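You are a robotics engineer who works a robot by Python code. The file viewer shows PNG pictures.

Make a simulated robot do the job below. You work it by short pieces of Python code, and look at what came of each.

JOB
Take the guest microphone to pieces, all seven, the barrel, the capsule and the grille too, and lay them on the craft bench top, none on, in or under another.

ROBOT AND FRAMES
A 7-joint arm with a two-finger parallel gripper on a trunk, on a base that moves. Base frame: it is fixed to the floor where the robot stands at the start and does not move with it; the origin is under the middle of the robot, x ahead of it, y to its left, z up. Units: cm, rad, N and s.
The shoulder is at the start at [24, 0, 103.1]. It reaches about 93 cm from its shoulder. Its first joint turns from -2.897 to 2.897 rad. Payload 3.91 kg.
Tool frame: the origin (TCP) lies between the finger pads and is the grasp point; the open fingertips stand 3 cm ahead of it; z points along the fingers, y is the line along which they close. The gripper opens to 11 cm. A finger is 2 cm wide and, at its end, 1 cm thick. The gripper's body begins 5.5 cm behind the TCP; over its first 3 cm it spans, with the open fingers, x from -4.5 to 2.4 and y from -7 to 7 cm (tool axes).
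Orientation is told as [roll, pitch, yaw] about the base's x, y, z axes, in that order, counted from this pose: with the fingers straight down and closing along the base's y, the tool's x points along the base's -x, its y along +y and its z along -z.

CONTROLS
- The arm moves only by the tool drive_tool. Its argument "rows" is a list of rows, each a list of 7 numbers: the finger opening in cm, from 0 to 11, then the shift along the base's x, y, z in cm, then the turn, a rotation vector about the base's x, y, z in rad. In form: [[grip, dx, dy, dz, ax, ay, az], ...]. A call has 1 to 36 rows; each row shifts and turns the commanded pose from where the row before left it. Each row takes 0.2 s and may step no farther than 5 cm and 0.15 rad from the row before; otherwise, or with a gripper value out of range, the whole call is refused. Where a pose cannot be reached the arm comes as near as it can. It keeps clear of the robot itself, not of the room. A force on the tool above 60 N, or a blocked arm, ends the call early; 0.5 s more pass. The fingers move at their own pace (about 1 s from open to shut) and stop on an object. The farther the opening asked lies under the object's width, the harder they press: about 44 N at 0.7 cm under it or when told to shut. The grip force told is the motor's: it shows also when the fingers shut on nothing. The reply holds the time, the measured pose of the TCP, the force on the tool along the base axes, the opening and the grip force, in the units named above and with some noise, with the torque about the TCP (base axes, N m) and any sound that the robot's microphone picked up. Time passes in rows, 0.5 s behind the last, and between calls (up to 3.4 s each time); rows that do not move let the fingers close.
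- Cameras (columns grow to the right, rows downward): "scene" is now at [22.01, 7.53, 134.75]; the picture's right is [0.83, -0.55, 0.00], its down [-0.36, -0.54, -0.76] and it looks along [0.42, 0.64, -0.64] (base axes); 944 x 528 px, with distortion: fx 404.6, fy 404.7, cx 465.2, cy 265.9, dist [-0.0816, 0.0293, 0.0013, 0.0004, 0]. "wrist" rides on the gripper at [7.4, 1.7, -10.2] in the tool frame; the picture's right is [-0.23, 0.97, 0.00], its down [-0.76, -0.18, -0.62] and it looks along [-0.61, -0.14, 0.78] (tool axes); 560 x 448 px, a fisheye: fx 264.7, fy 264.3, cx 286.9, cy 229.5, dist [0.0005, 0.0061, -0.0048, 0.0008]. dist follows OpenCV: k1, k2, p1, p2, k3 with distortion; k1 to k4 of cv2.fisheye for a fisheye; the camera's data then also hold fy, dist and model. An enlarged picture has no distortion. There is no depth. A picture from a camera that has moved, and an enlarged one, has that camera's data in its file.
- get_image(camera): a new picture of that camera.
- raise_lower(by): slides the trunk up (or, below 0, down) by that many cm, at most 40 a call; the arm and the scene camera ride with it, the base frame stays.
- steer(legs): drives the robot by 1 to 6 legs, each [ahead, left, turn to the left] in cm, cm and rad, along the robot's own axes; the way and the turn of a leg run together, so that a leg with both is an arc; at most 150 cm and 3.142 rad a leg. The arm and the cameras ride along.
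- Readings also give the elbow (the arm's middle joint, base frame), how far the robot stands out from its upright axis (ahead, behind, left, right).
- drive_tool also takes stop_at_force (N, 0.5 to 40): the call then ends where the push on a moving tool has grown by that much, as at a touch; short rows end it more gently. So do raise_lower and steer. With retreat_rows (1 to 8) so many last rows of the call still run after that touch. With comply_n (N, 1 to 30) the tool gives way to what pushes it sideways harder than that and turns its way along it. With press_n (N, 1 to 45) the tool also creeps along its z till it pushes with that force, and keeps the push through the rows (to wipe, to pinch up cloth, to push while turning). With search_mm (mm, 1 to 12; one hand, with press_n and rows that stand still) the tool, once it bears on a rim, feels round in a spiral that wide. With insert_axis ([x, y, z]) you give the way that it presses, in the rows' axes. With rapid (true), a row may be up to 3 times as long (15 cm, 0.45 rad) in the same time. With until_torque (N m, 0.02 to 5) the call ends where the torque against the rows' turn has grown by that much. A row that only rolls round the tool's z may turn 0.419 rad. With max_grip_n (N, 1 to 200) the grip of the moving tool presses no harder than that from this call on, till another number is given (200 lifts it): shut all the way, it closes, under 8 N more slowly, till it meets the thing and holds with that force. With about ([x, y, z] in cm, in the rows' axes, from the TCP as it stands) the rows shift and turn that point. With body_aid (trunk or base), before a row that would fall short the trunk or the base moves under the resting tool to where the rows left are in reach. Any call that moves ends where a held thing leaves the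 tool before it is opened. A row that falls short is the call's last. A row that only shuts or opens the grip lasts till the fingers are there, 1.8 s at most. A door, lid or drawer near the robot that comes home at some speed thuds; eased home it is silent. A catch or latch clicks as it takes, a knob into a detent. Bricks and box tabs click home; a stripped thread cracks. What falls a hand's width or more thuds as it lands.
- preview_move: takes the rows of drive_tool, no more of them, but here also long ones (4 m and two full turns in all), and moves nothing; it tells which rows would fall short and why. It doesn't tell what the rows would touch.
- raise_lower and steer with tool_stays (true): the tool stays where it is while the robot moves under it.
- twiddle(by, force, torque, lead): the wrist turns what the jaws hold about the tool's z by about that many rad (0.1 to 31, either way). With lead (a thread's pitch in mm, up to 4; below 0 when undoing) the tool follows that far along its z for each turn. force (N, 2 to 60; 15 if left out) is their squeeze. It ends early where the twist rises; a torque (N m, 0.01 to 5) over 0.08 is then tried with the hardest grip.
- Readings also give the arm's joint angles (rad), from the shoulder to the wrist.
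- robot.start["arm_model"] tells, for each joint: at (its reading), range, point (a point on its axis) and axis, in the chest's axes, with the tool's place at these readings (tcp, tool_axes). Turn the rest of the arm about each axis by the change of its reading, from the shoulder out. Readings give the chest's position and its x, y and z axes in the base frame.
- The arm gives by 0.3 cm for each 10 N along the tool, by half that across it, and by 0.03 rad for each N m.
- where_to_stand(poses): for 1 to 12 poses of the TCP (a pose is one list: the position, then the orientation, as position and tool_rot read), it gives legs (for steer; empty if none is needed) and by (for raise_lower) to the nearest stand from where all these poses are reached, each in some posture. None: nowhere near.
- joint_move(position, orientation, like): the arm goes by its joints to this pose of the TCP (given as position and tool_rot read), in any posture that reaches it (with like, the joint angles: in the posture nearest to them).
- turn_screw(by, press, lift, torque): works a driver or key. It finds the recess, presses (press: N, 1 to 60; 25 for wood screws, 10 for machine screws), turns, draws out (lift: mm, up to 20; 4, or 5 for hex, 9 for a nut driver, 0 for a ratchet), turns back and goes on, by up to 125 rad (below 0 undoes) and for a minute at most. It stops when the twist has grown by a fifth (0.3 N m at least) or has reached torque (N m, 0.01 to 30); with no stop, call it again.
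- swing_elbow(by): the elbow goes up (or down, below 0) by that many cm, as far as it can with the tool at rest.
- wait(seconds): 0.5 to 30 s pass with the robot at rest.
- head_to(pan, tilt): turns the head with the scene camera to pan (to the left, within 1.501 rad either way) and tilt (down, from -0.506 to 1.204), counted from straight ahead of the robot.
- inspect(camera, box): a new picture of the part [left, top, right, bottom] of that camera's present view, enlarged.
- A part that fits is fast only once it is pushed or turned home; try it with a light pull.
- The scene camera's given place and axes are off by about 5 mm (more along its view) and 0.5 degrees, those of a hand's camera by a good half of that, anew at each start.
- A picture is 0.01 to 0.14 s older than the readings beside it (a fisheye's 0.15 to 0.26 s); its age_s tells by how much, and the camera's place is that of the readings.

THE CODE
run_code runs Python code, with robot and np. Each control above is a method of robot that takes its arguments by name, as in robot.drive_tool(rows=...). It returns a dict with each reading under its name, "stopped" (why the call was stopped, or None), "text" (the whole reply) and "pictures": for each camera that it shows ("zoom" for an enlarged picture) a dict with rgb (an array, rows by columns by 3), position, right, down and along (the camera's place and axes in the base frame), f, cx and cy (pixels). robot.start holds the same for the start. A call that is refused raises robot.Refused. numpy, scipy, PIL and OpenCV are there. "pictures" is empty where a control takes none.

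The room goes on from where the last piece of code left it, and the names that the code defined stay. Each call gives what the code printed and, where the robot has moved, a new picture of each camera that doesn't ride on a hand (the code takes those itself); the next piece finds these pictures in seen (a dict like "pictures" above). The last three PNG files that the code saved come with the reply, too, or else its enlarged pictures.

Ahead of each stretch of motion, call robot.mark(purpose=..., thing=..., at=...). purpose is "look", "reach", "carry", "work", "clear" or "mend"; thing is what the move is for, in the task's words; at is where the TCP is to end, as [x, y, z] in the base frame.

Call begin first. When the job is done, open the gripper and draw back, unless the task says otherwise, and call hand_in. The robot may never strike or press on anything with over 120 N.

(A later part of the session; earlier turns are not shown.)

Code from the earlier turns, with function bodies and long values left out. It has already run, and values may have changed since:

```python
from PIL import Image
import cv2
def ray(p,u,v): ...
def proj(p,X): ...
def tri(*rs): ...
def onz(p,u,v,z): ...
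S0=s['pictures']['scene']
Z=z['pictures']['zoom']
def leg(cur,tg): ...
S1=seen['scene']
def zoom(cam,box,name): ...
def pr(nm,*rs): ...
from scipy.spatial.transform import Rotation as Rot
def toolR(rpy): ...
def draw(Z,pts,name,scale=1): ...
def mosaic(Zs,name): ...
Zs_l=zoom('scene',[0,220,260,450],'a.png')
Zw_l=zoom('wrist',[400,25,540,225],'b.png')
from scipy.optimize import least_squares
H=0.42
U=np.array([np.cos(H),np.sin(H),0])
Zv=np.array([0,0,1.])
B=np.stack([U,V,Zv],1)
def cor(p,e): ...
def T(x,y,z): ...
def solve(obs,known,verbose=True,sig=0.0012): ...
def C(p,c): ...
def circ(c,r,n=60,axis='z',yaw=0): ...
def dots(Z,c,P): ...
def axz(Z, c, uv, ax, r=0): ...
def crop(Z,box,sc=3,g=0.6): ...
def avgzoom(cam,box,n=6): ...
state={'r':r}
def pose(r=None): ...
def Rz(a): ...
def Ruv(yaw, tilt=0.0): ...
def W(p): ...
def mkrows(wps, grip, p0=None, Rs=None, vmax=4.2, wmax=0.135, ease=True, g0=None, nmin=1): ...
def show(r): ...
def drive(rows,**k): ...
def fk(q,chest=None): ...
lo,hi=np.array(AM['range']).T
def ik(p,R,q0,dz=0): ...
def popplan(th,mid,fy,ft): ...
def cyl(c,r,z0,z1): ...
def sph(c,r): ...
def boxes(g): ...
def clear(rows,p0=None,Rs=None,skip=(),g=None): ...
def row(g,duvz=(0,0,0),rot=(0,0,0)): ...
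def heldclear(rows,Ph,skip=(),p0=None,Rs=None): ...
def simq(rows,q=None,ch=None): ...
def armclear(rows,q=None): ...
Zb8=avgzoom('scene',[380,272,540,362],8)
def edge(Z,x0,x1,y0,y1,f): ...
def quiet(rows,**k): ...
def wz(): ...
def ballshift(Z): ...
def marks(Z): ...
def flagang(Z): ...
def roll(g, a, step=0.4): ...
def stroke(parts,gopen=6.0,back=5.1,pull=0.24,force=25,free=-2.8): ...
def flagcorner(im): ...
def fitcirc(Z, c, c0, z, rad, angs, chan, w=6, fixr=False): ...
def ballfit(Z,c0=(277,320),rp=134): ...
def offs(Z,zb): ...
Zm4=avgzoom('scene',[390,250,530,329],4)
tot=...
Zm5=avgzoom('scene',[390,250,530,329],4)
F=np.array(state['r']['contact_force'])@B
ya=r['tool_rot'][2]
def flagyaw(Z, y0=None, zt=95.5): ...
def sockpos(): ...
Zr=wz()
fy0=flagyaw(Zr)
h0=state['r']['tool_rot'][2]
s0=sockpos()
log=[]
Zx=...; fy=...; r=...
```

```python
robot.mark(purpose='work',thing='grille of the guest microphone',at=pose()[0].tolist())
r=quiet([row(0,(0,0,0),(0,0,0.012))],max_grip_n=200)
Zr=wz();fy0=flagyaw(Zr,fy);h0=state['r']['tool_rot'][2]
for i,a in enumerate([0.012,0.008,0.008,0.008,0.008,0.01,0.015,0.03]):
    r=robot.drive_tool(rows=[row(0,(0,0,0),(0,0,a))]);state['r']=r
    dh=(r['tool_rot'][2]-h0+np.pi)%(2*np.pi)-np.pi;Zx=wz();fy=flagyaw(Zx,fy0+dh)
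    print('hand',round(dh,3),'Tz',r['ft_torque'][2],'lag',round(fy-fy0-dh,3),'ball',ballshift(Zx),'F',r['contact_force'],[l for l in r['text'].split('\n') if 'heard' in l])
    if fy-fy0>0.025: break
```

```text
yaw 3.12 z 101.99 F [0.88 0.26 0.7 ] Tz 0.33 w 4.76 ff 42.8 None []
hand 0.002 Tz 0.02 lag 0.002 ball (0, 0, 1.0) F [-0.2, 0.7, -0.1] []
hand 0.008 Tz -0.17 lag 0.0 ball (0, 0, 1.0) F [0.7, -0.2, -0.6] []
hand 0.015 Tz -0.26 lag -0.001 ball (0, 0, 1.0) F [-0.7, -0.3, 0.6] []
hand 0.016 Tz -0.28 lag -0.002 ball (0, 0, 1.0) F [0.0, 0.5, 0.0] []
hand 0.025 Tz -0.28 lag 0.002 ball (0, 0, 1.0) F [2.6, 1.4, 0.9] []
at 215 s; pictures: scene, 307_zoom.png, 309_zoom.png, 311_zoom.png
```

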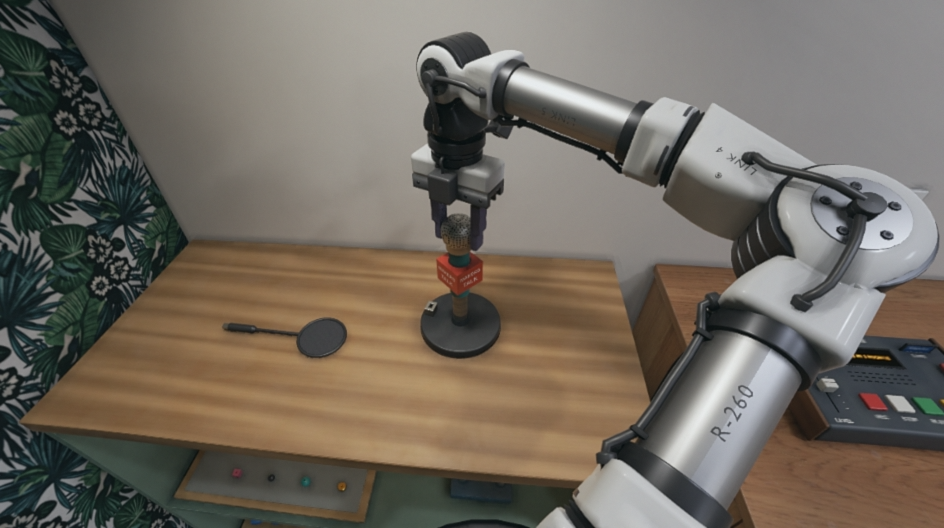

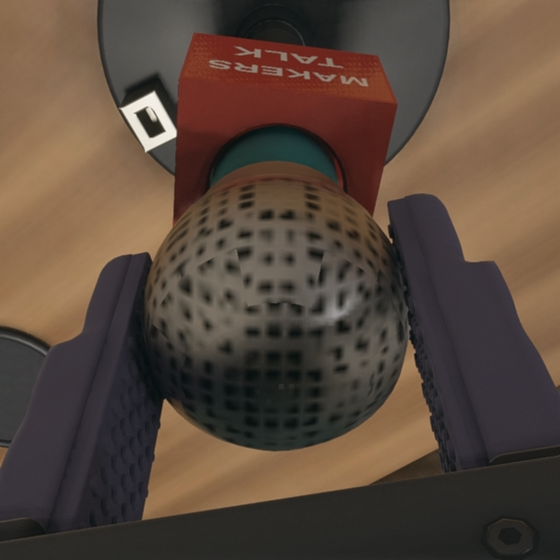

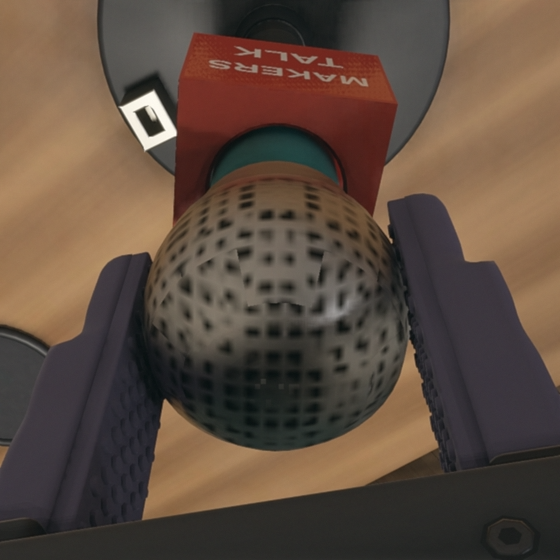

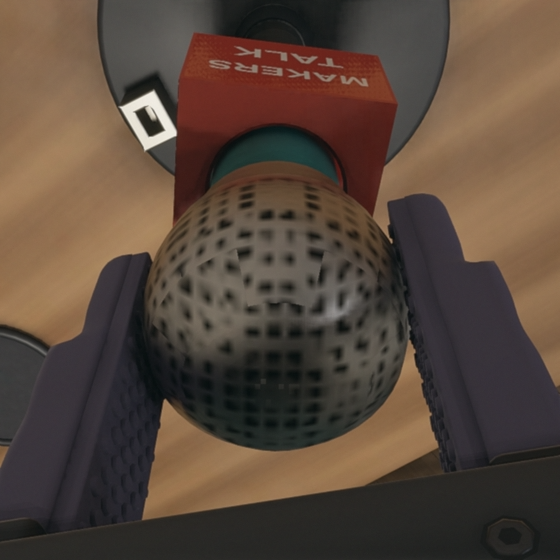

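```python
def status(tag):
    global fy
    r=state['r'];dh=(r['tool_rot'][2]-h0+np.pi)%(2*np.pi)-np.pi;Zx=wz();fy=flagyaw(Zx,fy0+dh)
    print(tag,'hand',round(dh,3),'z',r['position'][2],'Tz',r['ft_torque'][2],'lag',round(fy-fy0-dh,3),'ball',ballshift(Zx),'F',r['contact_force'],r['stopped'],[l for l in r['text'].split('\n') if 'heard' in l]);return fy-fy0-dh
Zp0=avgzoom('scene',[380,215,540,305],4)
robot.mark(purpose='work',thing='grille of the guest microphone',at=pose()[0].tolist())
state['r']=robot.drive_tool(rows=[row(0,(0,0,-0.32))]*4);status('push')
Zp1=avgzoom('scene',[380,215,540,305],4)
state['r']=robot.drive_tool(rows=[row(0,(0,0,0),(0,0,0.025))]*4);lag=status('push+turn')
if abs(lag)<0.04:
    dz=(state['r']['contact_force'][2]+10)/24.5
    state['r']=robot.drive_tool(rows=[row(0,(0,0,dz/4))]*4+[row(0,(0,0,0),(0,0,0.025))]*4);lag=status('pull+turn')
Zp2=avgzoom('scene',[380,215,540,305],4)
Image.fromarray(np.hstack([crop(z,(370,140,570,400),2,0.8) for z in (Zp0,Zp1,Zp2)])).save('a.png')
```

```text
push hand 0.025 z 101.98 Tz -0.26 lag -0.003 ball (0, 0, 1.0) F [3.9, 1.0, 26.6] None []
push+turn hand 0.122 z 101.98 Tz -0.31 lag -0.002 ball (0, 0, 1.0) F [2.4, 0.3, 28.1] None []
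pull+turn hand 0.226 z 102.0 Tz -0.28 lag 0.0 ball (1, 0, 0.99) F [-0.9, -1.0, -10.4] None []
at 219 s; pictures: scene, a.png
```

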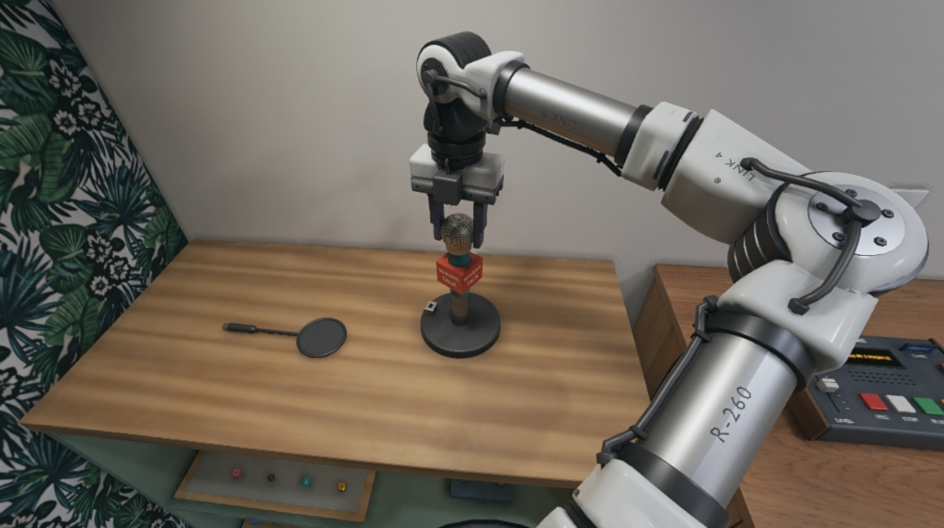

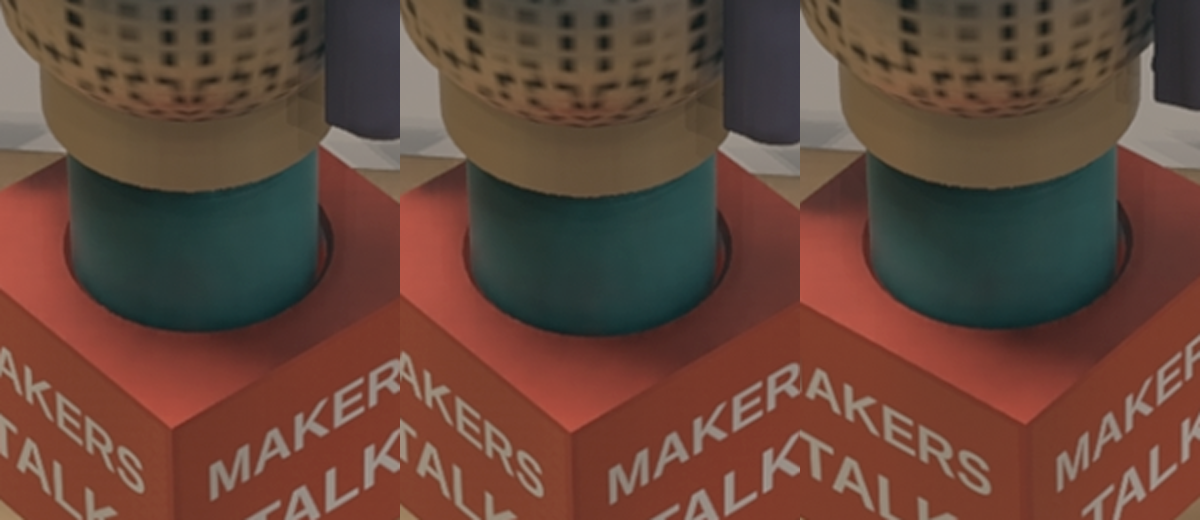

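```python
Zk=avgzoom('scene',[500,225,660,315],4);Image.fromarray(crop(Zk,(0,0,944,523),1,0.7)).save('a.png')
Zk2=avgzoom('wrist',[60,0,500,140],2);Image.fromarray(Zk2['rgb']).save('b.png')
Image.fromarray(robot.get_image(camera='wrist')['pictures']['wrist']['rgb']).save('c.png')
```

```text
at 219 s; pictures: a.png, b.png, c.png
```

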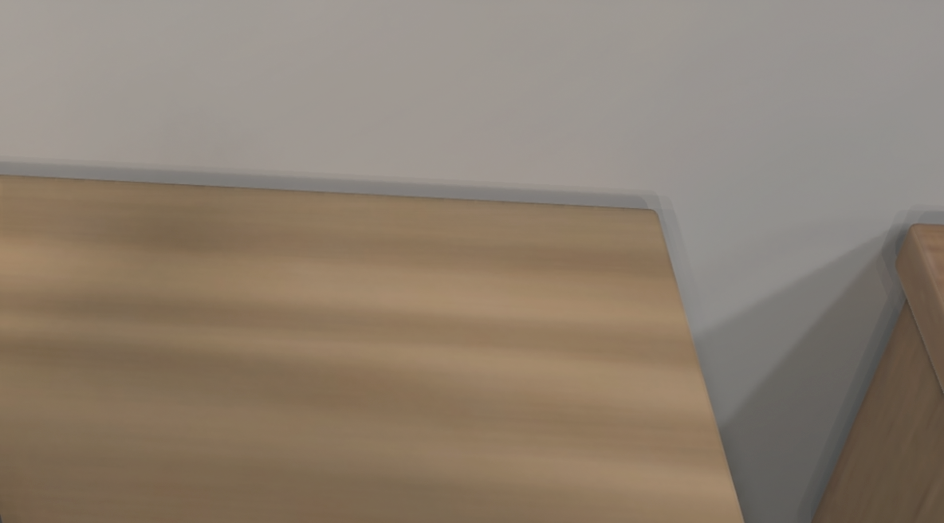

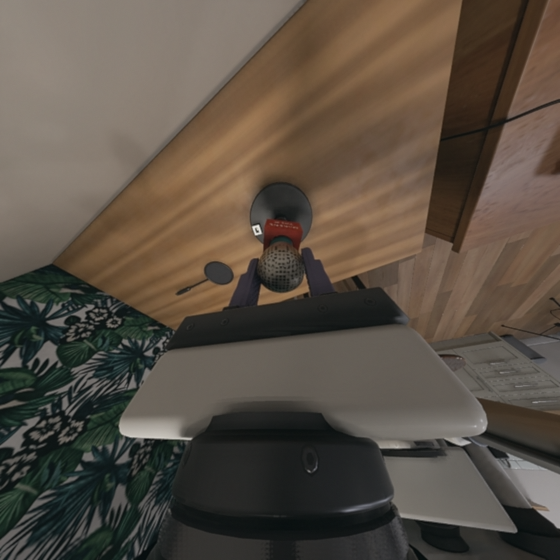

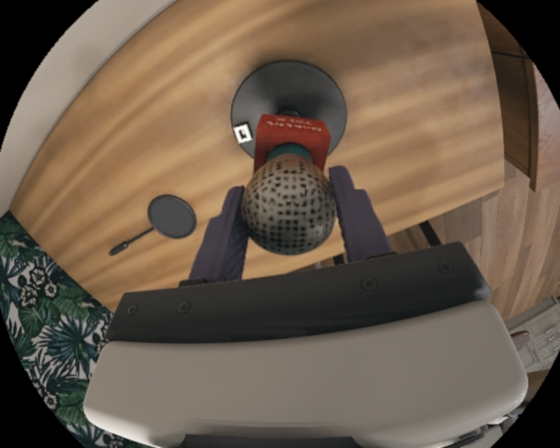

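```python
for uv in [(0,175),(300,191),(655,210)]: print('edge',onz(C(Zk,'s'),*uv,80)@B)
for uv in [(305,0),(180,137),(53,264)]: print('edge w',onz(C(Zk2,'w'),*uv,80)@B)
print('desk corner',onz(C(Zk,'s'),912,225,82)@B)
X,e=tri(ray(C(S0,'s'),911,218),ray(C(S1,'s'),877,190));print('plate',X@B,e)
X,e=tri(ray(C(S0,'s'),879,259),ray(C(S1,'s'),848,229));print('plate',X@B,e)
def hline(p,c,uv):
    o,d=ray(C(p,c),*uv);o=o@B;d=d@B;d=d[:2]/np.linalg.norm(d[:2]);return np.array([o[0],o[1],0]),np.array([d[0],d[1],0])
Ls=[hline(S0,'s',(316,60)),hline(S1,'s',(140,155)),hline(Zs_l,'s',(470,25)),hline(Zw_l,'w',(270,550)),hline(Zk2,'w',(20,274))]
for o,d in Ls: print(o,d,[round(float(o[0]+d[0]*(vv-o[1])/d[1]),1) for vv in (100,101,102)])
print('left wall',onz(C(Z,'w'),323,50,0)@B,onz(C(Zw_l,'w'),128,200,0)@B)
Zk3=avgzoom('wrist',[40,10,200,130],3);Image.fromarray(crop(Zk3,(0,0,560,560),1.5,0.8)).save('a.png')
```

```text
edge [105.03  29.5   80.  ]
edge [105.26  18.59  80.  ]
edge [105.51   5.94  80.  ]
edge w [105.75  22.83  80.  ]
edge w [104.41  45.49  80.  ]
edge w [102.69 101.15  80.  ]
desk corner [103.23  -1.86  82.  ]
plate [106.04 -35.59 100.26] [0.013591658926981528, 0.01359165892695441]
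plate [106.42 -36.19  91.55] [0.03852607113602712, 0.03852607113600762]
[22.16 -3.04  0.  ] [0.62 0.79 0.  ] [102.6, 103.4, 104.2]
[39.83 28.96  0.  ] [0.66 0.75 0.  ] [102.6, 103.5, 104.4]
[39.83 28.96  0.  ] [0.66 0.75 0.  ] [102.7, 103.6, 104.4]
[59.16 51.14  0.  ] [0.67 0.74 0.  ] [102.9, 103.8, 104.7]
[92.19 32.15  0.  ] [0.16 0.99 0.  ] [103.0, 103.2, 103.3]
left wall [47.15 99.31  0.  ] [31.18 98.22  0.  ]
at 219 s; pictures: a.png
```

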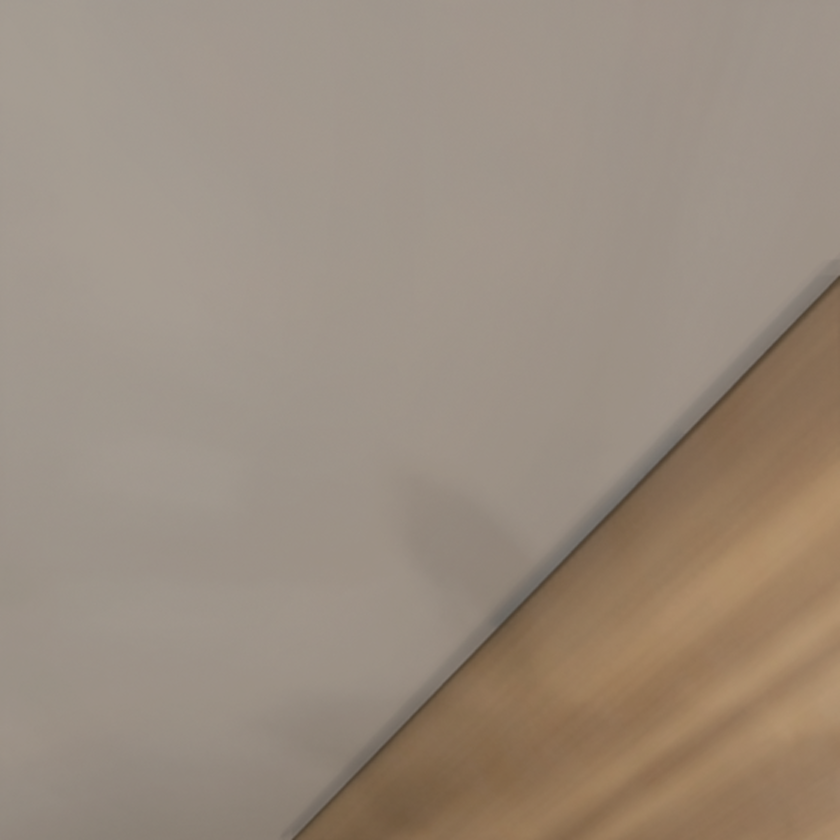

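```python
robot.mark(purpose='work',thing='barrel of the guest microphone',at=(pose()[0]+[0,0,0.6]).tolist())
r=quiet([row(0,(0,0,-0.13))]+roll(0,4.0),max_grip_n=30)
for k in range(4):
    F=np.array(state['r']['contact_force'])@B
    r=quiet([row(0,(0.006*F[0],0.006*F[1],F[2]/24)),row(6.0)]+roll(6.0,-5.236)+[row(0)])
    if k<3: r=quiet([row(0,(0,0,0.11))]+roll(0,5.236))
    else: r=quiet([row(0,(0,0,0.33))]+roll(0,5.38),max_grip_n=200)
    if r['stopped']: break
show(r)
Zm6=avgzoom('scene',[390,250,530,329],2);Image.fromarray(crop(Zm6,(300,60,660,400),2,0.7)).save('a.png')
```

```text
yaw 1.075 z 101.95 F [-3.29 -2.47 -0.1 ] Tz -0.05 w 4.74 ff 27.3 None []
yaw 2.117 z 102.08 F [-0.9   0.18 -0.1 ] Tz -0.01 w 4.76 ff 28.8 None []
yaw 1.077 z 102.22 F [-0.21  0.75 -0.1 ] Tz -0.03 w 4.78 ff 28.5 None []
yaw 2.12 z 102.2 F [ 0.2  -0.53  0.8 ] Tz 0.01 w 4.78 ff 24.7 None []
yaw 1.079 z 102.27 F [-0.21 -0.23  1.  ] Tz -0.01 w 4.78 ff 24.8 None []
yaw 2.122 z 102.43 F [ 0.4  -1.06 -0.1 ] Tz -0.03 w 4.78 ff 24.6 None []
yaw 1.073 z 102.46 F [0.71 0.12 0.6 ] Tz -0.06 w 4.78 ff 24.5 None []
yaw 2.122 z 102.44 F [-0.08 -0.18  0.3 ] Tz 0.0 w 4.79 ff 25.3 None []
yaw 1.22 z 102.68 F [-0.38  0.61 -2.1 ] Tz 0.0 w 4.74 ff 43.0 None []
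t 258.6 uvz [ 85.42  35.24 102.68] rot [0.004, 0.003, 1.22] F [-0.38  0.61 -2.1 ] T [ 0.03 -0.01  0.  ] w 4.74 ff 43.0 
  q [0.78, 1.813, -1.234, 1.778, -1.25, 1.84, -2.857] elbow [ 66.13   6.21 112.57] stopped None
  > joints allow a turn about the tool's z of: [5.934, -0.175]
  > stops so far: 1
at 259 s; pictures: scene, a.png
```

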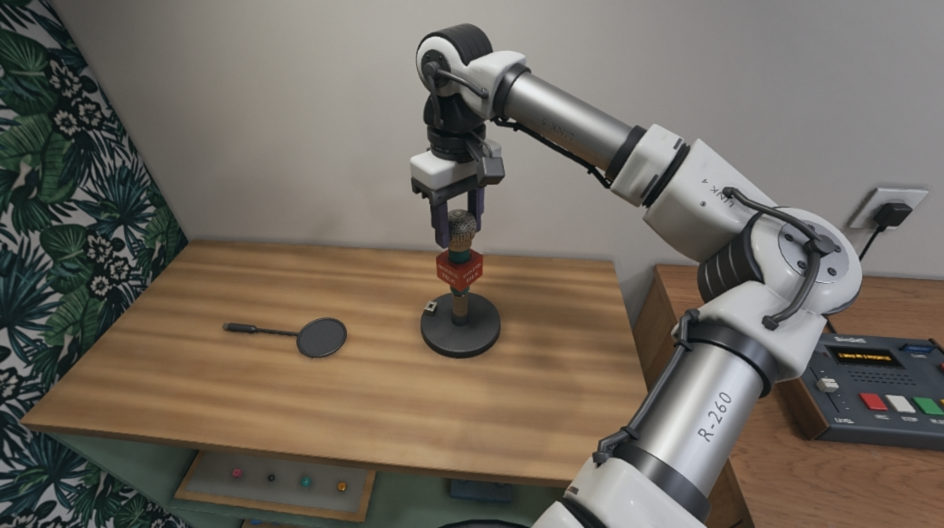

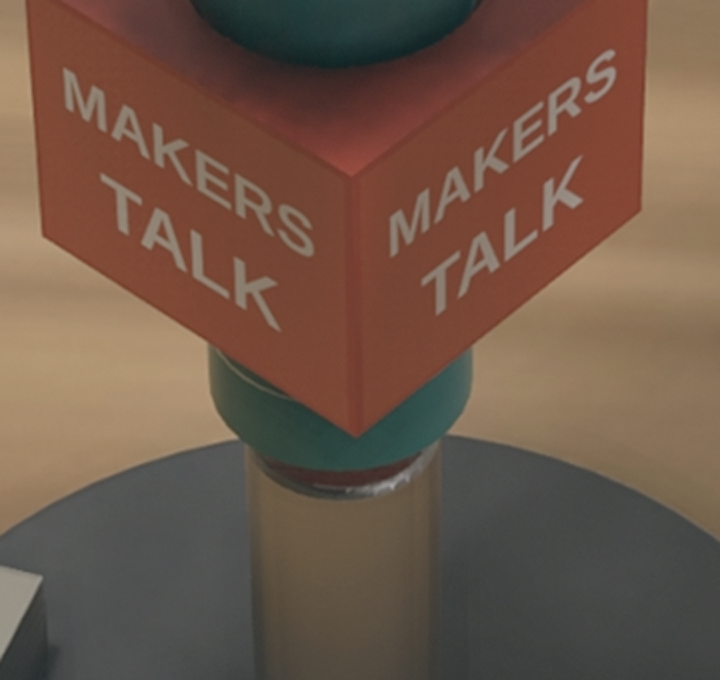

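```python
WY=0.027;Wn=np.array([np.cos(WY),np.sin(WY),0]);Wt=np.array([-np.sin(WY),np.cos(WY),0])
def Rcor(yaw,a=np.pi/4): return Rot.from_rotvec(-a*W(Wt)).as_matrix()@Ruv(yaw)
dax=Wn*np.sqrt(.5)-Zv*np.sqrt(.5);LB=13.0
cen=np.array([105.6-1.13,18,81.13]);Pcor=cen-LB*dax
robot.mark(purpose='carry',thing='barrel of the guest microphone',at=W(Pcor).tolist())
r=quiet([row(0,(0,0,0.35))]*3,stop_at_force=5)
p,R=pose();yh=r['tool_rot'][2]-H;pu=p@B
rows=mkrows([(W(pu+[0,-0.3,1.3]),Ruv(yh-0.2)),(W([86.5,27,104.5]),Rcor(yh-0.95,0.08)),(W([89.5,19.5,99]),Rcor(-1.1,0.42)),(W(Pcor+[-1.6,0,0.45]),Rcor(-1.75))],0,vmax=3,wmax=0.14)
Pun=np.vstack([cyl([0,0],1.6,-LB,-4),cyl([0,0],3.54,-LB+2.5,-LB+6.5)])@Ruv(yh)
print(len(rows));heldclear(rows,Pun);clear(rows,g=4.9);armclear(rows)
print(robot.preview_move(rows=rows+[row(0,dax*3.5)]+[row(0,(0,0,0),-dax*0.14)]*6)['text'])
```

```text
yaw 1.22 z 103.8 F [-0.12 -0.27 -2.5 ] Tz 0.02 w 4.74 ff 42.5 None []
22
held {'bench': (0.5, 21), 'stem': (0.9, 0), 'foot': (7.8, 0)}
{'bench': (6.1, 'f2', 21), 'wall': (6.2, 'f1', 21)}
arm axis {} end q [ 1.32  1.55 -1.49  2.11 -2.13  1.1  -0.48] elbow [ 51.48  -5.56 102.35]
every row is in reach
at 260 s; pictures: scene
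```

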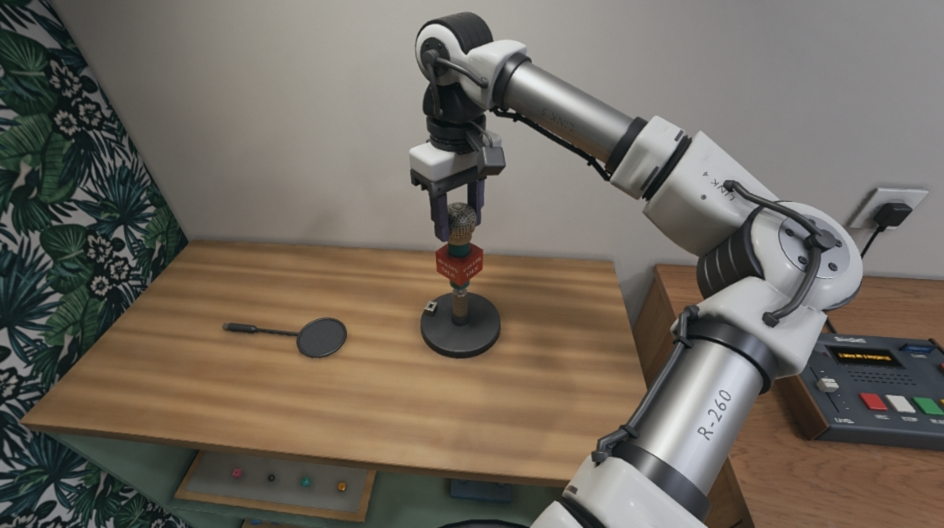

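```python
rows=mkrows([(W(pu+[0,-0.3,1.3]),Ruv(yh-0.2)),(W([86.5,27,104.5]),Rcor(yh-0.95,0.08)),(W([89.5,19.5,99]),Rcor(-1.1,0.42)),(W(Pcor+[-1.6,0,0.7]),Rcor(-1.75))],0,vmax=3,wmax=0.14)
r=drive(rows)
Zc1=avgzoom('wrist',[200,90,380,270],2);Image.fromarray(Zc1['rgb']).save('a.png')
q_=proj(C(seen['scene'],'s'),W(cen))[0];print(q_)
Zc2=avgzoom('scene',[int(q_[0])-80,int(q_[1])-55,int(q_[0])+80,int(q_[1])+35],2);Image.fromarray(Zc2['rgb']).save('b.png')
```

```text
t 264.4 uvz [93.64 17.66 91.09] rot [0.771, 0.143, -1.27] F [-0.59  0.15 -2.3 ] T [-0.    0.09 -0.03] w 4.74 ff 42.4 
  q [1.325, 1.566, -1.489, 2.114, -2.114, 1.098, -0.478] elbow [ 51.5   -5.44 102.84] stopped None
  > joints allow a turn about the tool's z of: [4.363, -2.094]
  > stops so far: 1
[555.27 256.27]
at 264 s; pictures: scene, a.png, b.png
```

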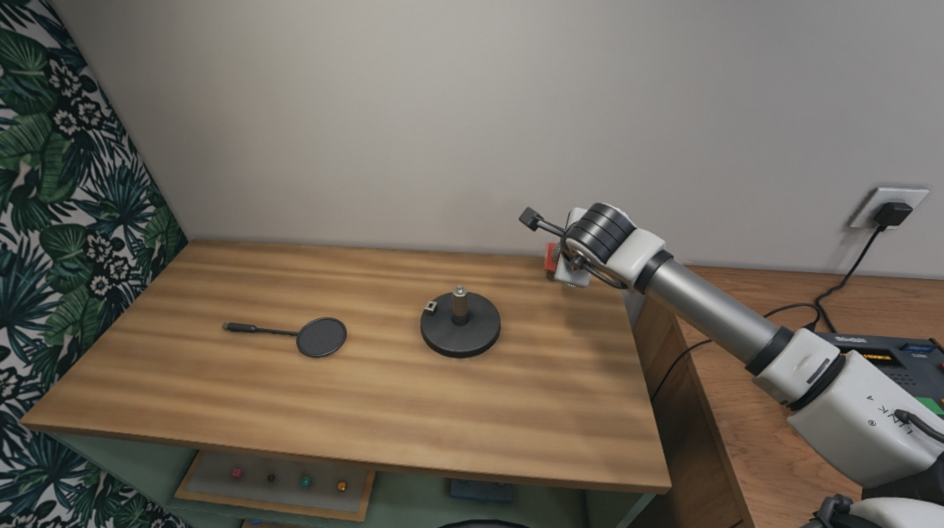

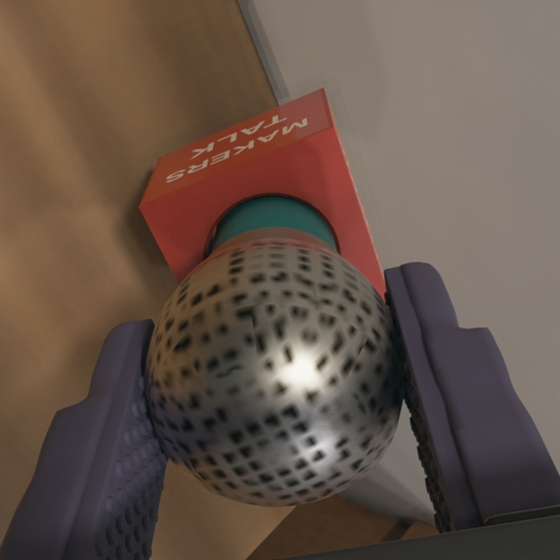

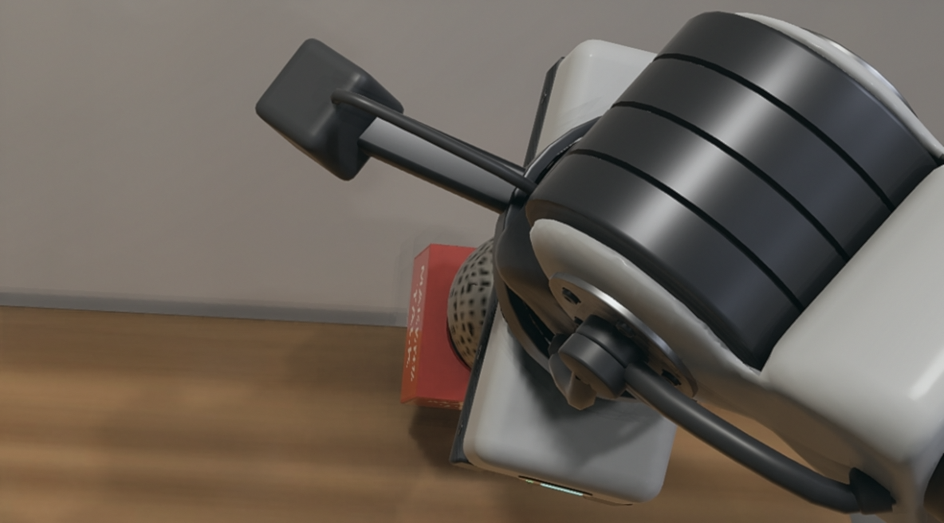

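```python
robot.mark(purpose='work',thing='grille of the guest microphone',at=W(Pcor).tolist())
r=drive([row(0,Wn*0.25+[0,0,-0.03])]*12,stop_at_force=2.5)
r=drive([row(0,(0,0,-0.2))]*7,stop_at_force=2.5)
Zc1=avgzoom('wrist',[200,90,380,270],2);Image.fromarray(Zc1['rgb']).save('a.png')
```

```text
t 266.7 uvz [95.46 17.89 90.76] rot [0.774, 0.146, -1.27] F [-1.46 -0.33 -2.9 ] T [-0.02  0.18 -0.01] w 4.74 ff 42.9 
  q [1.283, 1.56, -1.496, 2.056, -2.121, 1.084, -0.49] elbow [ 52.96  -4.89 102.73] stopped stopped in row 9: the force on the tool changed by as much as was asked; the commanded pose now lies on the row's line, as far along as the tool got
  > joints allow a turn about the tool's z of: [4.363, -2.443]
  > stops so far: 1
  > stopped in row 9: the force on the tool changed by as much as was asked; the commanded pose now lies on the row's line, as far along as the tool got
t 267.9 uvz [95.42 18.01 90.39] rot [0.776, 0.146, -1.271] F [-0.37  0.16 -2.5 ] T [-0.01  0.12 -0.03] w 4.74 ff 43.0 
  q [1.285, 1.555, -1.503, 2.059, -2.131, 1.082, -0.487] elbow [ 52.65  -5.09 102.23] stopped stopped in row 4: the force on the tool changed by as much as was asked; the commanded pose now lies on the row's line, as far along as the tool got
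  > joints allow a turn about the tool's z of: [4.363, -2.443]
  > stops so far: 1
  > stopped in row 4: the force on the tool changed by as much as was asked; the commanded pose now lies on the row's line, as far along as the tool got
at 268 s; pictures: scene, a.png
```

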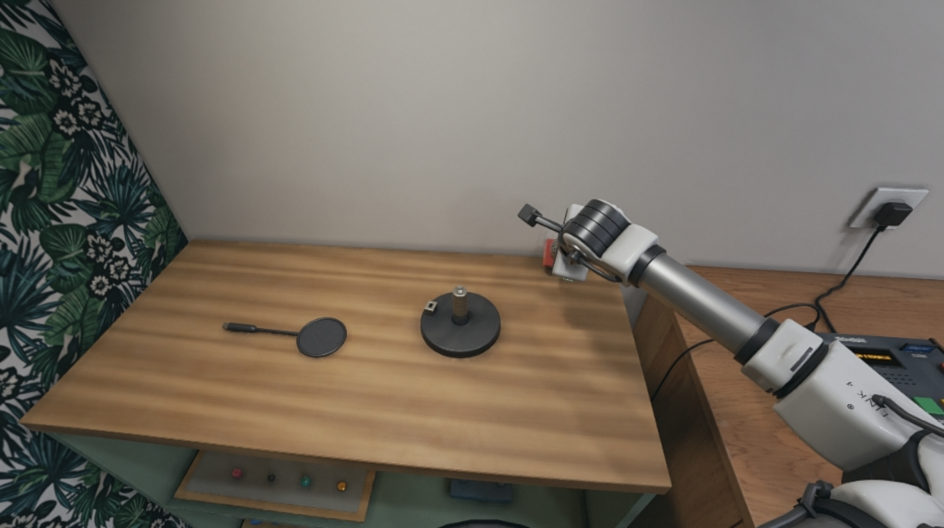

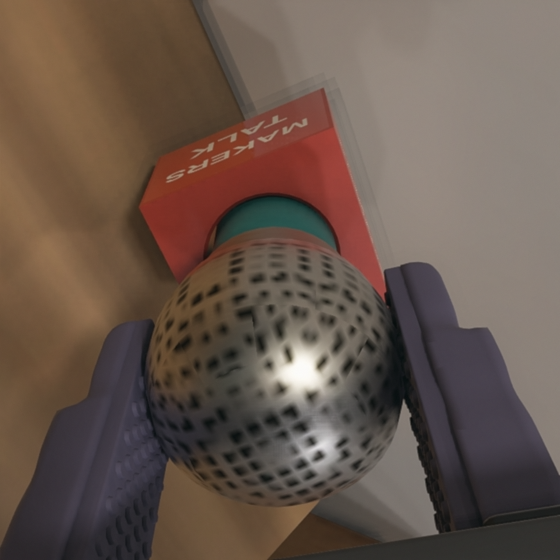

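```python
dlat=Wn*np.sqrt(.5)+Zv*np.sqrt(.5)
def cstat(tag):
    r=state['r'];F=np.array(r['contact_force'])@B+[0,0,2.7];Tq=np.array(r['ft_torque'])@B;p,R=pose()
    print(tag,'p',p@B,'Fax %.1f lat %.1f along %.1f | Tax %.2f Tt %.2f Tl %.2f'%(-F@dax,F@dlat,F@Wt,Tq@dax,Tq@Wt-0.12,Tq@dlat),'w',r['gripper_width'],r['stopped'],[l for l in r['text'].split('\n') if 'heard' in l or 'leant' in l]);return -F@dax
def go(rows,**k): state['r']=robot.drive_tool(rows=rows,**k);return state['r']
Zr=wz()
go([row(0,dax*0.28)]*4);Fa=cstat('press')
if state['r']['stopped'] is None:
    go([row(0,dax*(42-Fa)/25/3)]*3);Fa=cstat('press')
Zx0=wz();print(ballshift(Zx0))
if state['r']['stopped'] is None:
    go([row(0,(0,0,0),-dax*0.025)]*4);Fa=cstat('turn')
Zx=wz();print(ballshift(Zx))
Image.fromarray(np.hstack([Zx0['rgb'],Zx['rgb']])).save('a.png')
```

```text
press p [95.47 18.03 90.43] Fax 24.1 lat -3.4 along -0.5 | Tax 0.02 Tt 0.29 Tl -0.04 w 4.74 None []
press p [95.6  17.99 90.5 ] Fax 37.6 lat -2.9 along 0.6 | Tax -0.01 Tt 0.20 Tl 0.05 w 4.74 None []
(1, 0, 0.98)
turn p [95.72 17.97 90.58] Fax 36.1 lat -0.7 along 0.4 | Tax 0.22 Tt 0.29 Tl 0.00 w 4.74 None []
(2, 0, 0.97)
at 271 s; pictures: scene, a.png
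```

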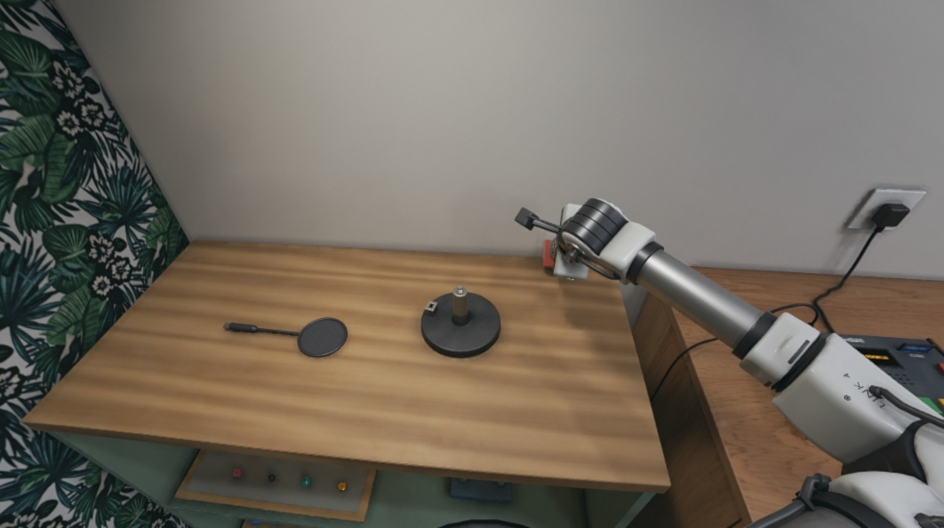

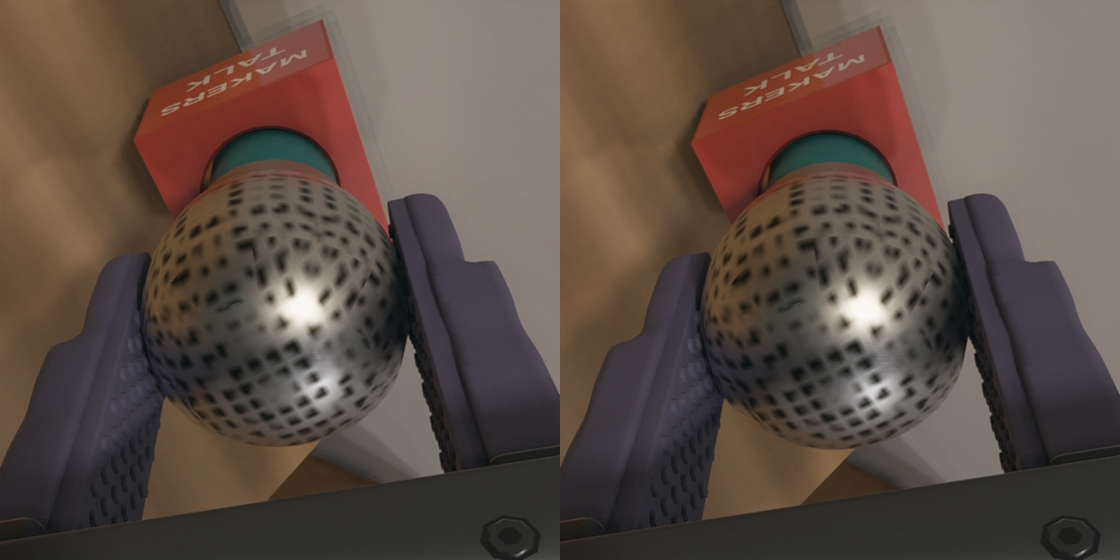

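```python
Pw=np.array([105.7,18,100.0])-LB*Wn
robot.mark(purpose='work',thing='grille of the guest microphone',at=W(Pw).tolist())
go([row(0,-dax*0.6),row(0,-dax*0.9),row(0,-dax*0.9)]);cstat('off')
p,R=pose();pu=p@B
Rw=Rcor(-1.75,np.pi/2)
rows=mkrows([(W(pu+[-2.0,0,4]),Rcor(-1.7,1.05)),(W(Pw-1.3*Wn),Rw)],0,vmax=3,wmax=0.13)
print(len(rows));heldclear(rows,Pun);clear(rows,g=4.9);armclear(rows)
pp=p.copy();RR=R.copy();mx=[]
for rw in rows:
    pp=pp+rw[1:4];RR=Rot.from_rotvec(rw[4:]).as_matrix()@RR;mx.append(((Pun@RR.T+pp)@U).max())
print(np.array(mx))
pv=robot.preview_move(rows=rows+[row(0,Wn*3.5)]+[row(0,(0,0,0),-Wn*0.14)]*6)['text'];print(pv)
```

```text
off p [95.13 17.96 90.86] Fax -0.3 lat 0.7 along 0.3 | Tax -0.00 Tt 0.01 Tl -0.00 w 4.74 None []
9
held {'bench': (0.8, 0)}
{'bench': (6.4, 'f2', 0), 'wall': (4.9, 'f1', 0)}
arm axis {'bench': (-2.4, 8)} end q [ 1.44  0.77 -1.27  2.37 -2.85  0.89 -0.81] elbow [46.01  3.27 77.58]
[105.42 105.31 105.2  105.19 105.09 104.9  104.66 104.49 104.44]
every row is in reach
at 272 s; pictures: scene
```

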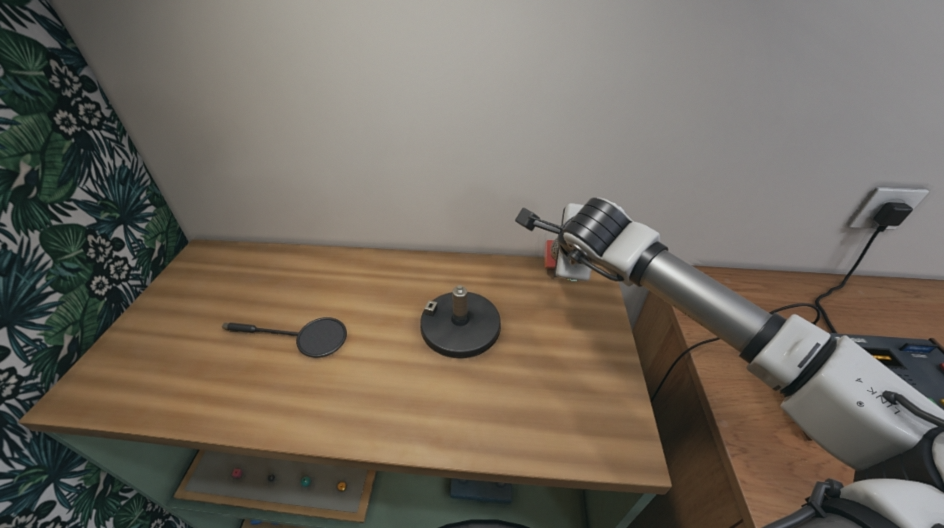

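```python
def swingsim(by,q=None):
    q=np.array(state['r']['joint angles'] if q is None else q,float);p,R,J=fk(q);z0=J[3][2]
    for f in np.linspace(0,1,8)[1:]:
        def res(x):
            a,b,J=fk(x);return np.concatenate([a-p,20*Rot.from_matrix(b@R.T).as_rotvec(),[0.3*(J[3][2]-z0-f*by)]])
        q=least_squares(res,np.clip(q,lo+1e-4,hi-1e-4),bounds=(lo,hi)).x
    return q
for by in (0,15):
    q=swingsim(by) if by else None
    for zz,vv in ((100,18),(108,18),(112,20)):
        Pw=np.array([105.7-0.027*(vv-18),vv,zz])-LB*Wn
        rows=mkrows([(W(pu+[-2.0,0,(zz-91)*0.45]),Rcor(-1.7,1.05)),(W(Pw-1.3*Wn),Rw)],0,vmax=3.3,wmax=0.13)
        print(by,zz,len(rows),end=' ');armclear(rows,q)
```

```text
0 100 9 arm axis {'bench': (-2.5, 8)} end q [ 1.44  0.76 -1.27  2.37 -2.85  0.89 -0.81] elbow [46.03  3.33 77.53]
0 108 9 arm axis {'bench': (14.7, 8)} end q [ 1.46  1.32 -1.29  2.36 -2.8   0.9  -0.29] elbow [46.43 -6.19 94.68]
0 112 9 arm axis {} end q [ 1.4   1.42 -1.2   2.35 -2.72  0.98 -0.25] elbow [48.69 -6.33 98.5 ]
15 100 9 arm axis {'bench': (-2.1, 8)} end q [ 1.45  0.78 -1.28  2.37 -2.85  0.89 -0.79] elbow [45.91  2.92 77.91]
15 108 9 arm axis {} end q [ 1.5   1.45 -1.35  2.36 -2.85  0.85 -0.12] elbow [45.35 -7.13 99.08]
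15 112 9 arm axis {} end q [ 1.5   1.74 -1.34  2.35 -2.83  0.85  0.16] elbow [ 45.3   -6.65 109.75]
at 272 s; pictures: none, as the robot has not moved
```

```python
Pw=np.array([105.67,19,109.0])-LB*Wn
rows=mkrows([(W(pu+[-2.0,0,8]),Rcor(-1.7,1.05)),(W(Pw-1.1*Wn),Rw)],0,vmax=3.3,wmax=0.13)
armclear(rows)
pp=p.copy();RR=R.copy();mx=[]
for rw in rows:
    pp=pp+rw[1:4];RR=Rot.from_rotvec(rw[4:]).as_matrix()@RR;mx.append(((Pun@RR.T+pp)@U).max())
print(np.array(mx))
pv=robot.preview_move(rows=rows+[row(0,Wn*3.5)]+[row(0,(0,0,0),-Wn*0.14)]*6)['text'];print(pv)
if 'every row' in pv and max(mx)<105.5:
    robot.mark(purpose='work',thing='grille of the guest microphone',at=W(Pw).tolist())
    r=drive(rows)
    if r['stopped'] is None: r=drive([row(0,Wn*0.25)]*10,stop_at_force=3)
Zr=wz();Image.fromarray(Zr['rgb']).save('a.png')
```

```text
arm axis {'bench': (15.7, 8)} end q [ 1.43  1.34 -1.27  2.36 -2.79  0.93 -0.27] elbow [47.53 -6.17 95.74]
[105.42 105.32 105.21 105.23 105.26 105.15 104.92 104.7  104.61]
every row is in reach
t 274.1 uvz [ 91.48  18.52 109.03] rot [1.57, 0.204, -1.123] F [ 0.4  -1.06 -2.5 ] T [ 0.01  0.19 -0.03] w 4.74 ff 43.2 
  q [1.435, 1.33, -1.272, 2.36, -2.8, 0.929, -0.279] elbow [47.27 -5.78 95.61] stopped None
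  > joints allow a turn about the tool's z of: [4.712, -2.967]
  > stops so far: 1
t 275.9 uvz [ 92.59  18.49 108.96] rot [1.57, 0.204, -1.123] F [-1.49  0.34 -2.9 ] T [-0.03  0.18 -0.02] w 4.74 ff 43.4 
  q [1.407, 1.328, -1.272, 2.327, -2.806, 0.922, -0.284] elbow [48.22 -5.66 95.39] stopped stopped in row 6: the force on the tool changed by as much as was asked; the commanded pose now lies on the row's line, as far along as the tool got
  > joints allow a turn about the tool's z of: [4.712, -2.967]
  > stops so far: 1
  > stopped in row 6: the force on the tool changed by as much as was asked; the commanded pose now lies on the row's line, as far along as the tool got
at 276 s; pictures: scene, a.png
```

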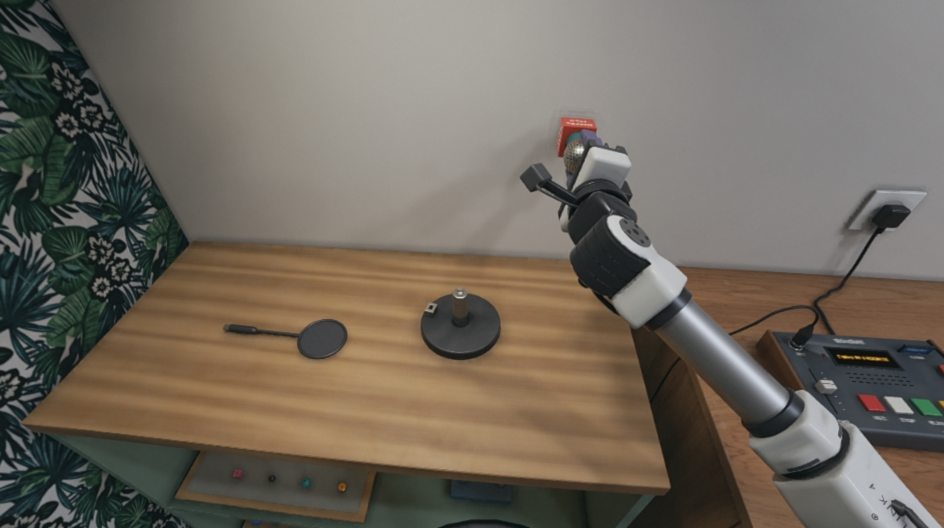

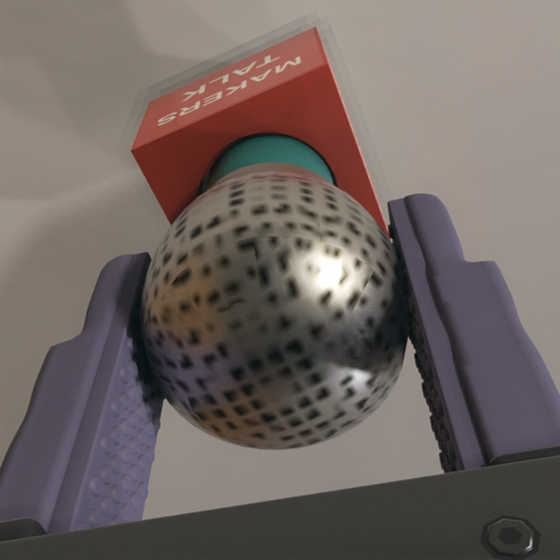

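```python
def wstat(tag):
    r=state['r'];F=np.array(r['contact_force'])@B+[0,0,2.7];Tq=np.array(r['ft_torque'])@B;p,R=pose()
    print(tag,'p',p@B,'Fax %.1f up %.1f along %.1f | Tax %.2f Tt %.2f Tz %.2f'%(-F@Wn,F[2],F@Wt,Tq@Wn,Tq@Wt-0.18,Tq[2]),'w',r['gripper_width'],r['stopped'],[l for l in r['text'].split('\n') if 'heard' in l or 'leant' in l]);return -F@Wn
go([row(0,Wn*0.3)]*4);Fa=wstat('press')
if state['r']['stopped'] is None:
    go([row(0,Wn*(42-Fa)/22/3)]*3);Fa=wstat('press')
Zx0=wz();print(ballshift(Zx0))
if state['r']['stopped'] is None:
    go([row(0,(0,0,0),-Wn*0.03)]*4);Fa=wstat('turn')
Zx=wz();print(ballshift(Zx))
Image.fromarray(np.hstack([Zx0['rgb'],Zx['rgb']])).save('a.png')
```

```text
press p [ 92.64  18.7  109.19] Fax 28.6 up -3.2 along -0.5 | Tax 0.01 Tt 0.33 Tz -0.10 w 4.74 None []
press p [ 92.78  18.75 109.18] Fax 40.0 up -3.0 along 0.9 | Tax 0.03 Tt 0.13 Tz 0.04 w 4.77 None []
(1, -1, 0.98)
turn p [ 92.85  18.79 109.19] Fax 39.7 up -2.5 along -1.5 | Tax 0.11 Tt 0.08 Tz 0.03 w 4.77 None []
(1, 2, 0.97)
at 279 s; pictures: scene, a.png
```

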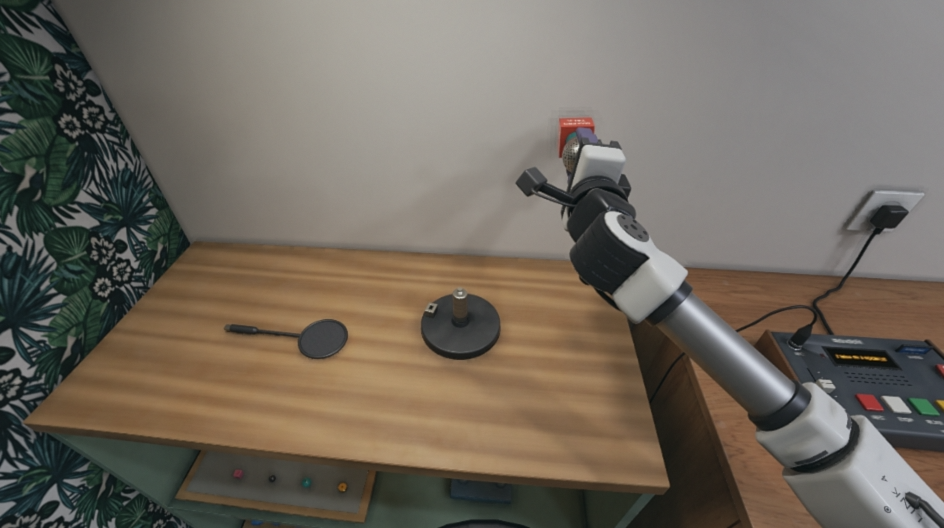

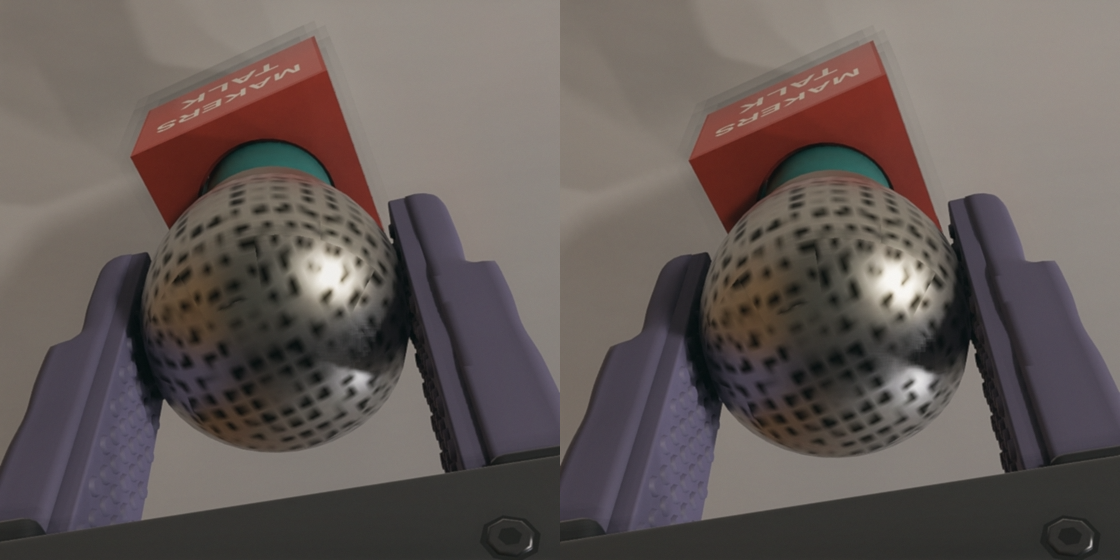

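```python
Zt=avgzoom('scene',[520,100,660,190],3);Image.fromarray(Zt['rgb']).save('a.png')
def flagpose(Z,corn):
    # corn: {(sx,sy,top):uv}; returns flag centre and axis in the tool frame, tied to the ball's centre
    p,R=pose();Zc=C(Z,'w');bl=W(ballfit(Z));bt=R.T@(bl-p)
    def res(x):
        Rf=Rot.from_rotvec([x[0],x[1],0]).as_matrix()@Rz(x[2]);out=[]
        for (a,b,tp),uv in corn.items():
            X=p+R@(bt+Rf@np.array([2.5*a,2.5*b,x[3]+(0 if tp else 4)]));out+=list(proj(Zc,X)[0]-uv)
        return out+[(x[3]-5.6)*10]
    so=least_squares(res,[0,0,0,5.6]);print('ball in tool',bt,'tilt x,y',np.round(so.x[:2],3),'yaw',round(so.x[2],2),'s',round(so.x[3],2),'res',np.round(so.fun,1));return so.x,bt
Zt2=avgzoom('wrist',[200,110,380,290],3);Image.fromarray(crop(Zt2,(100,0,420,260),3,0.8)).save('b.png')
```

```text
at 279 s; pictures: a.png, b.png
```

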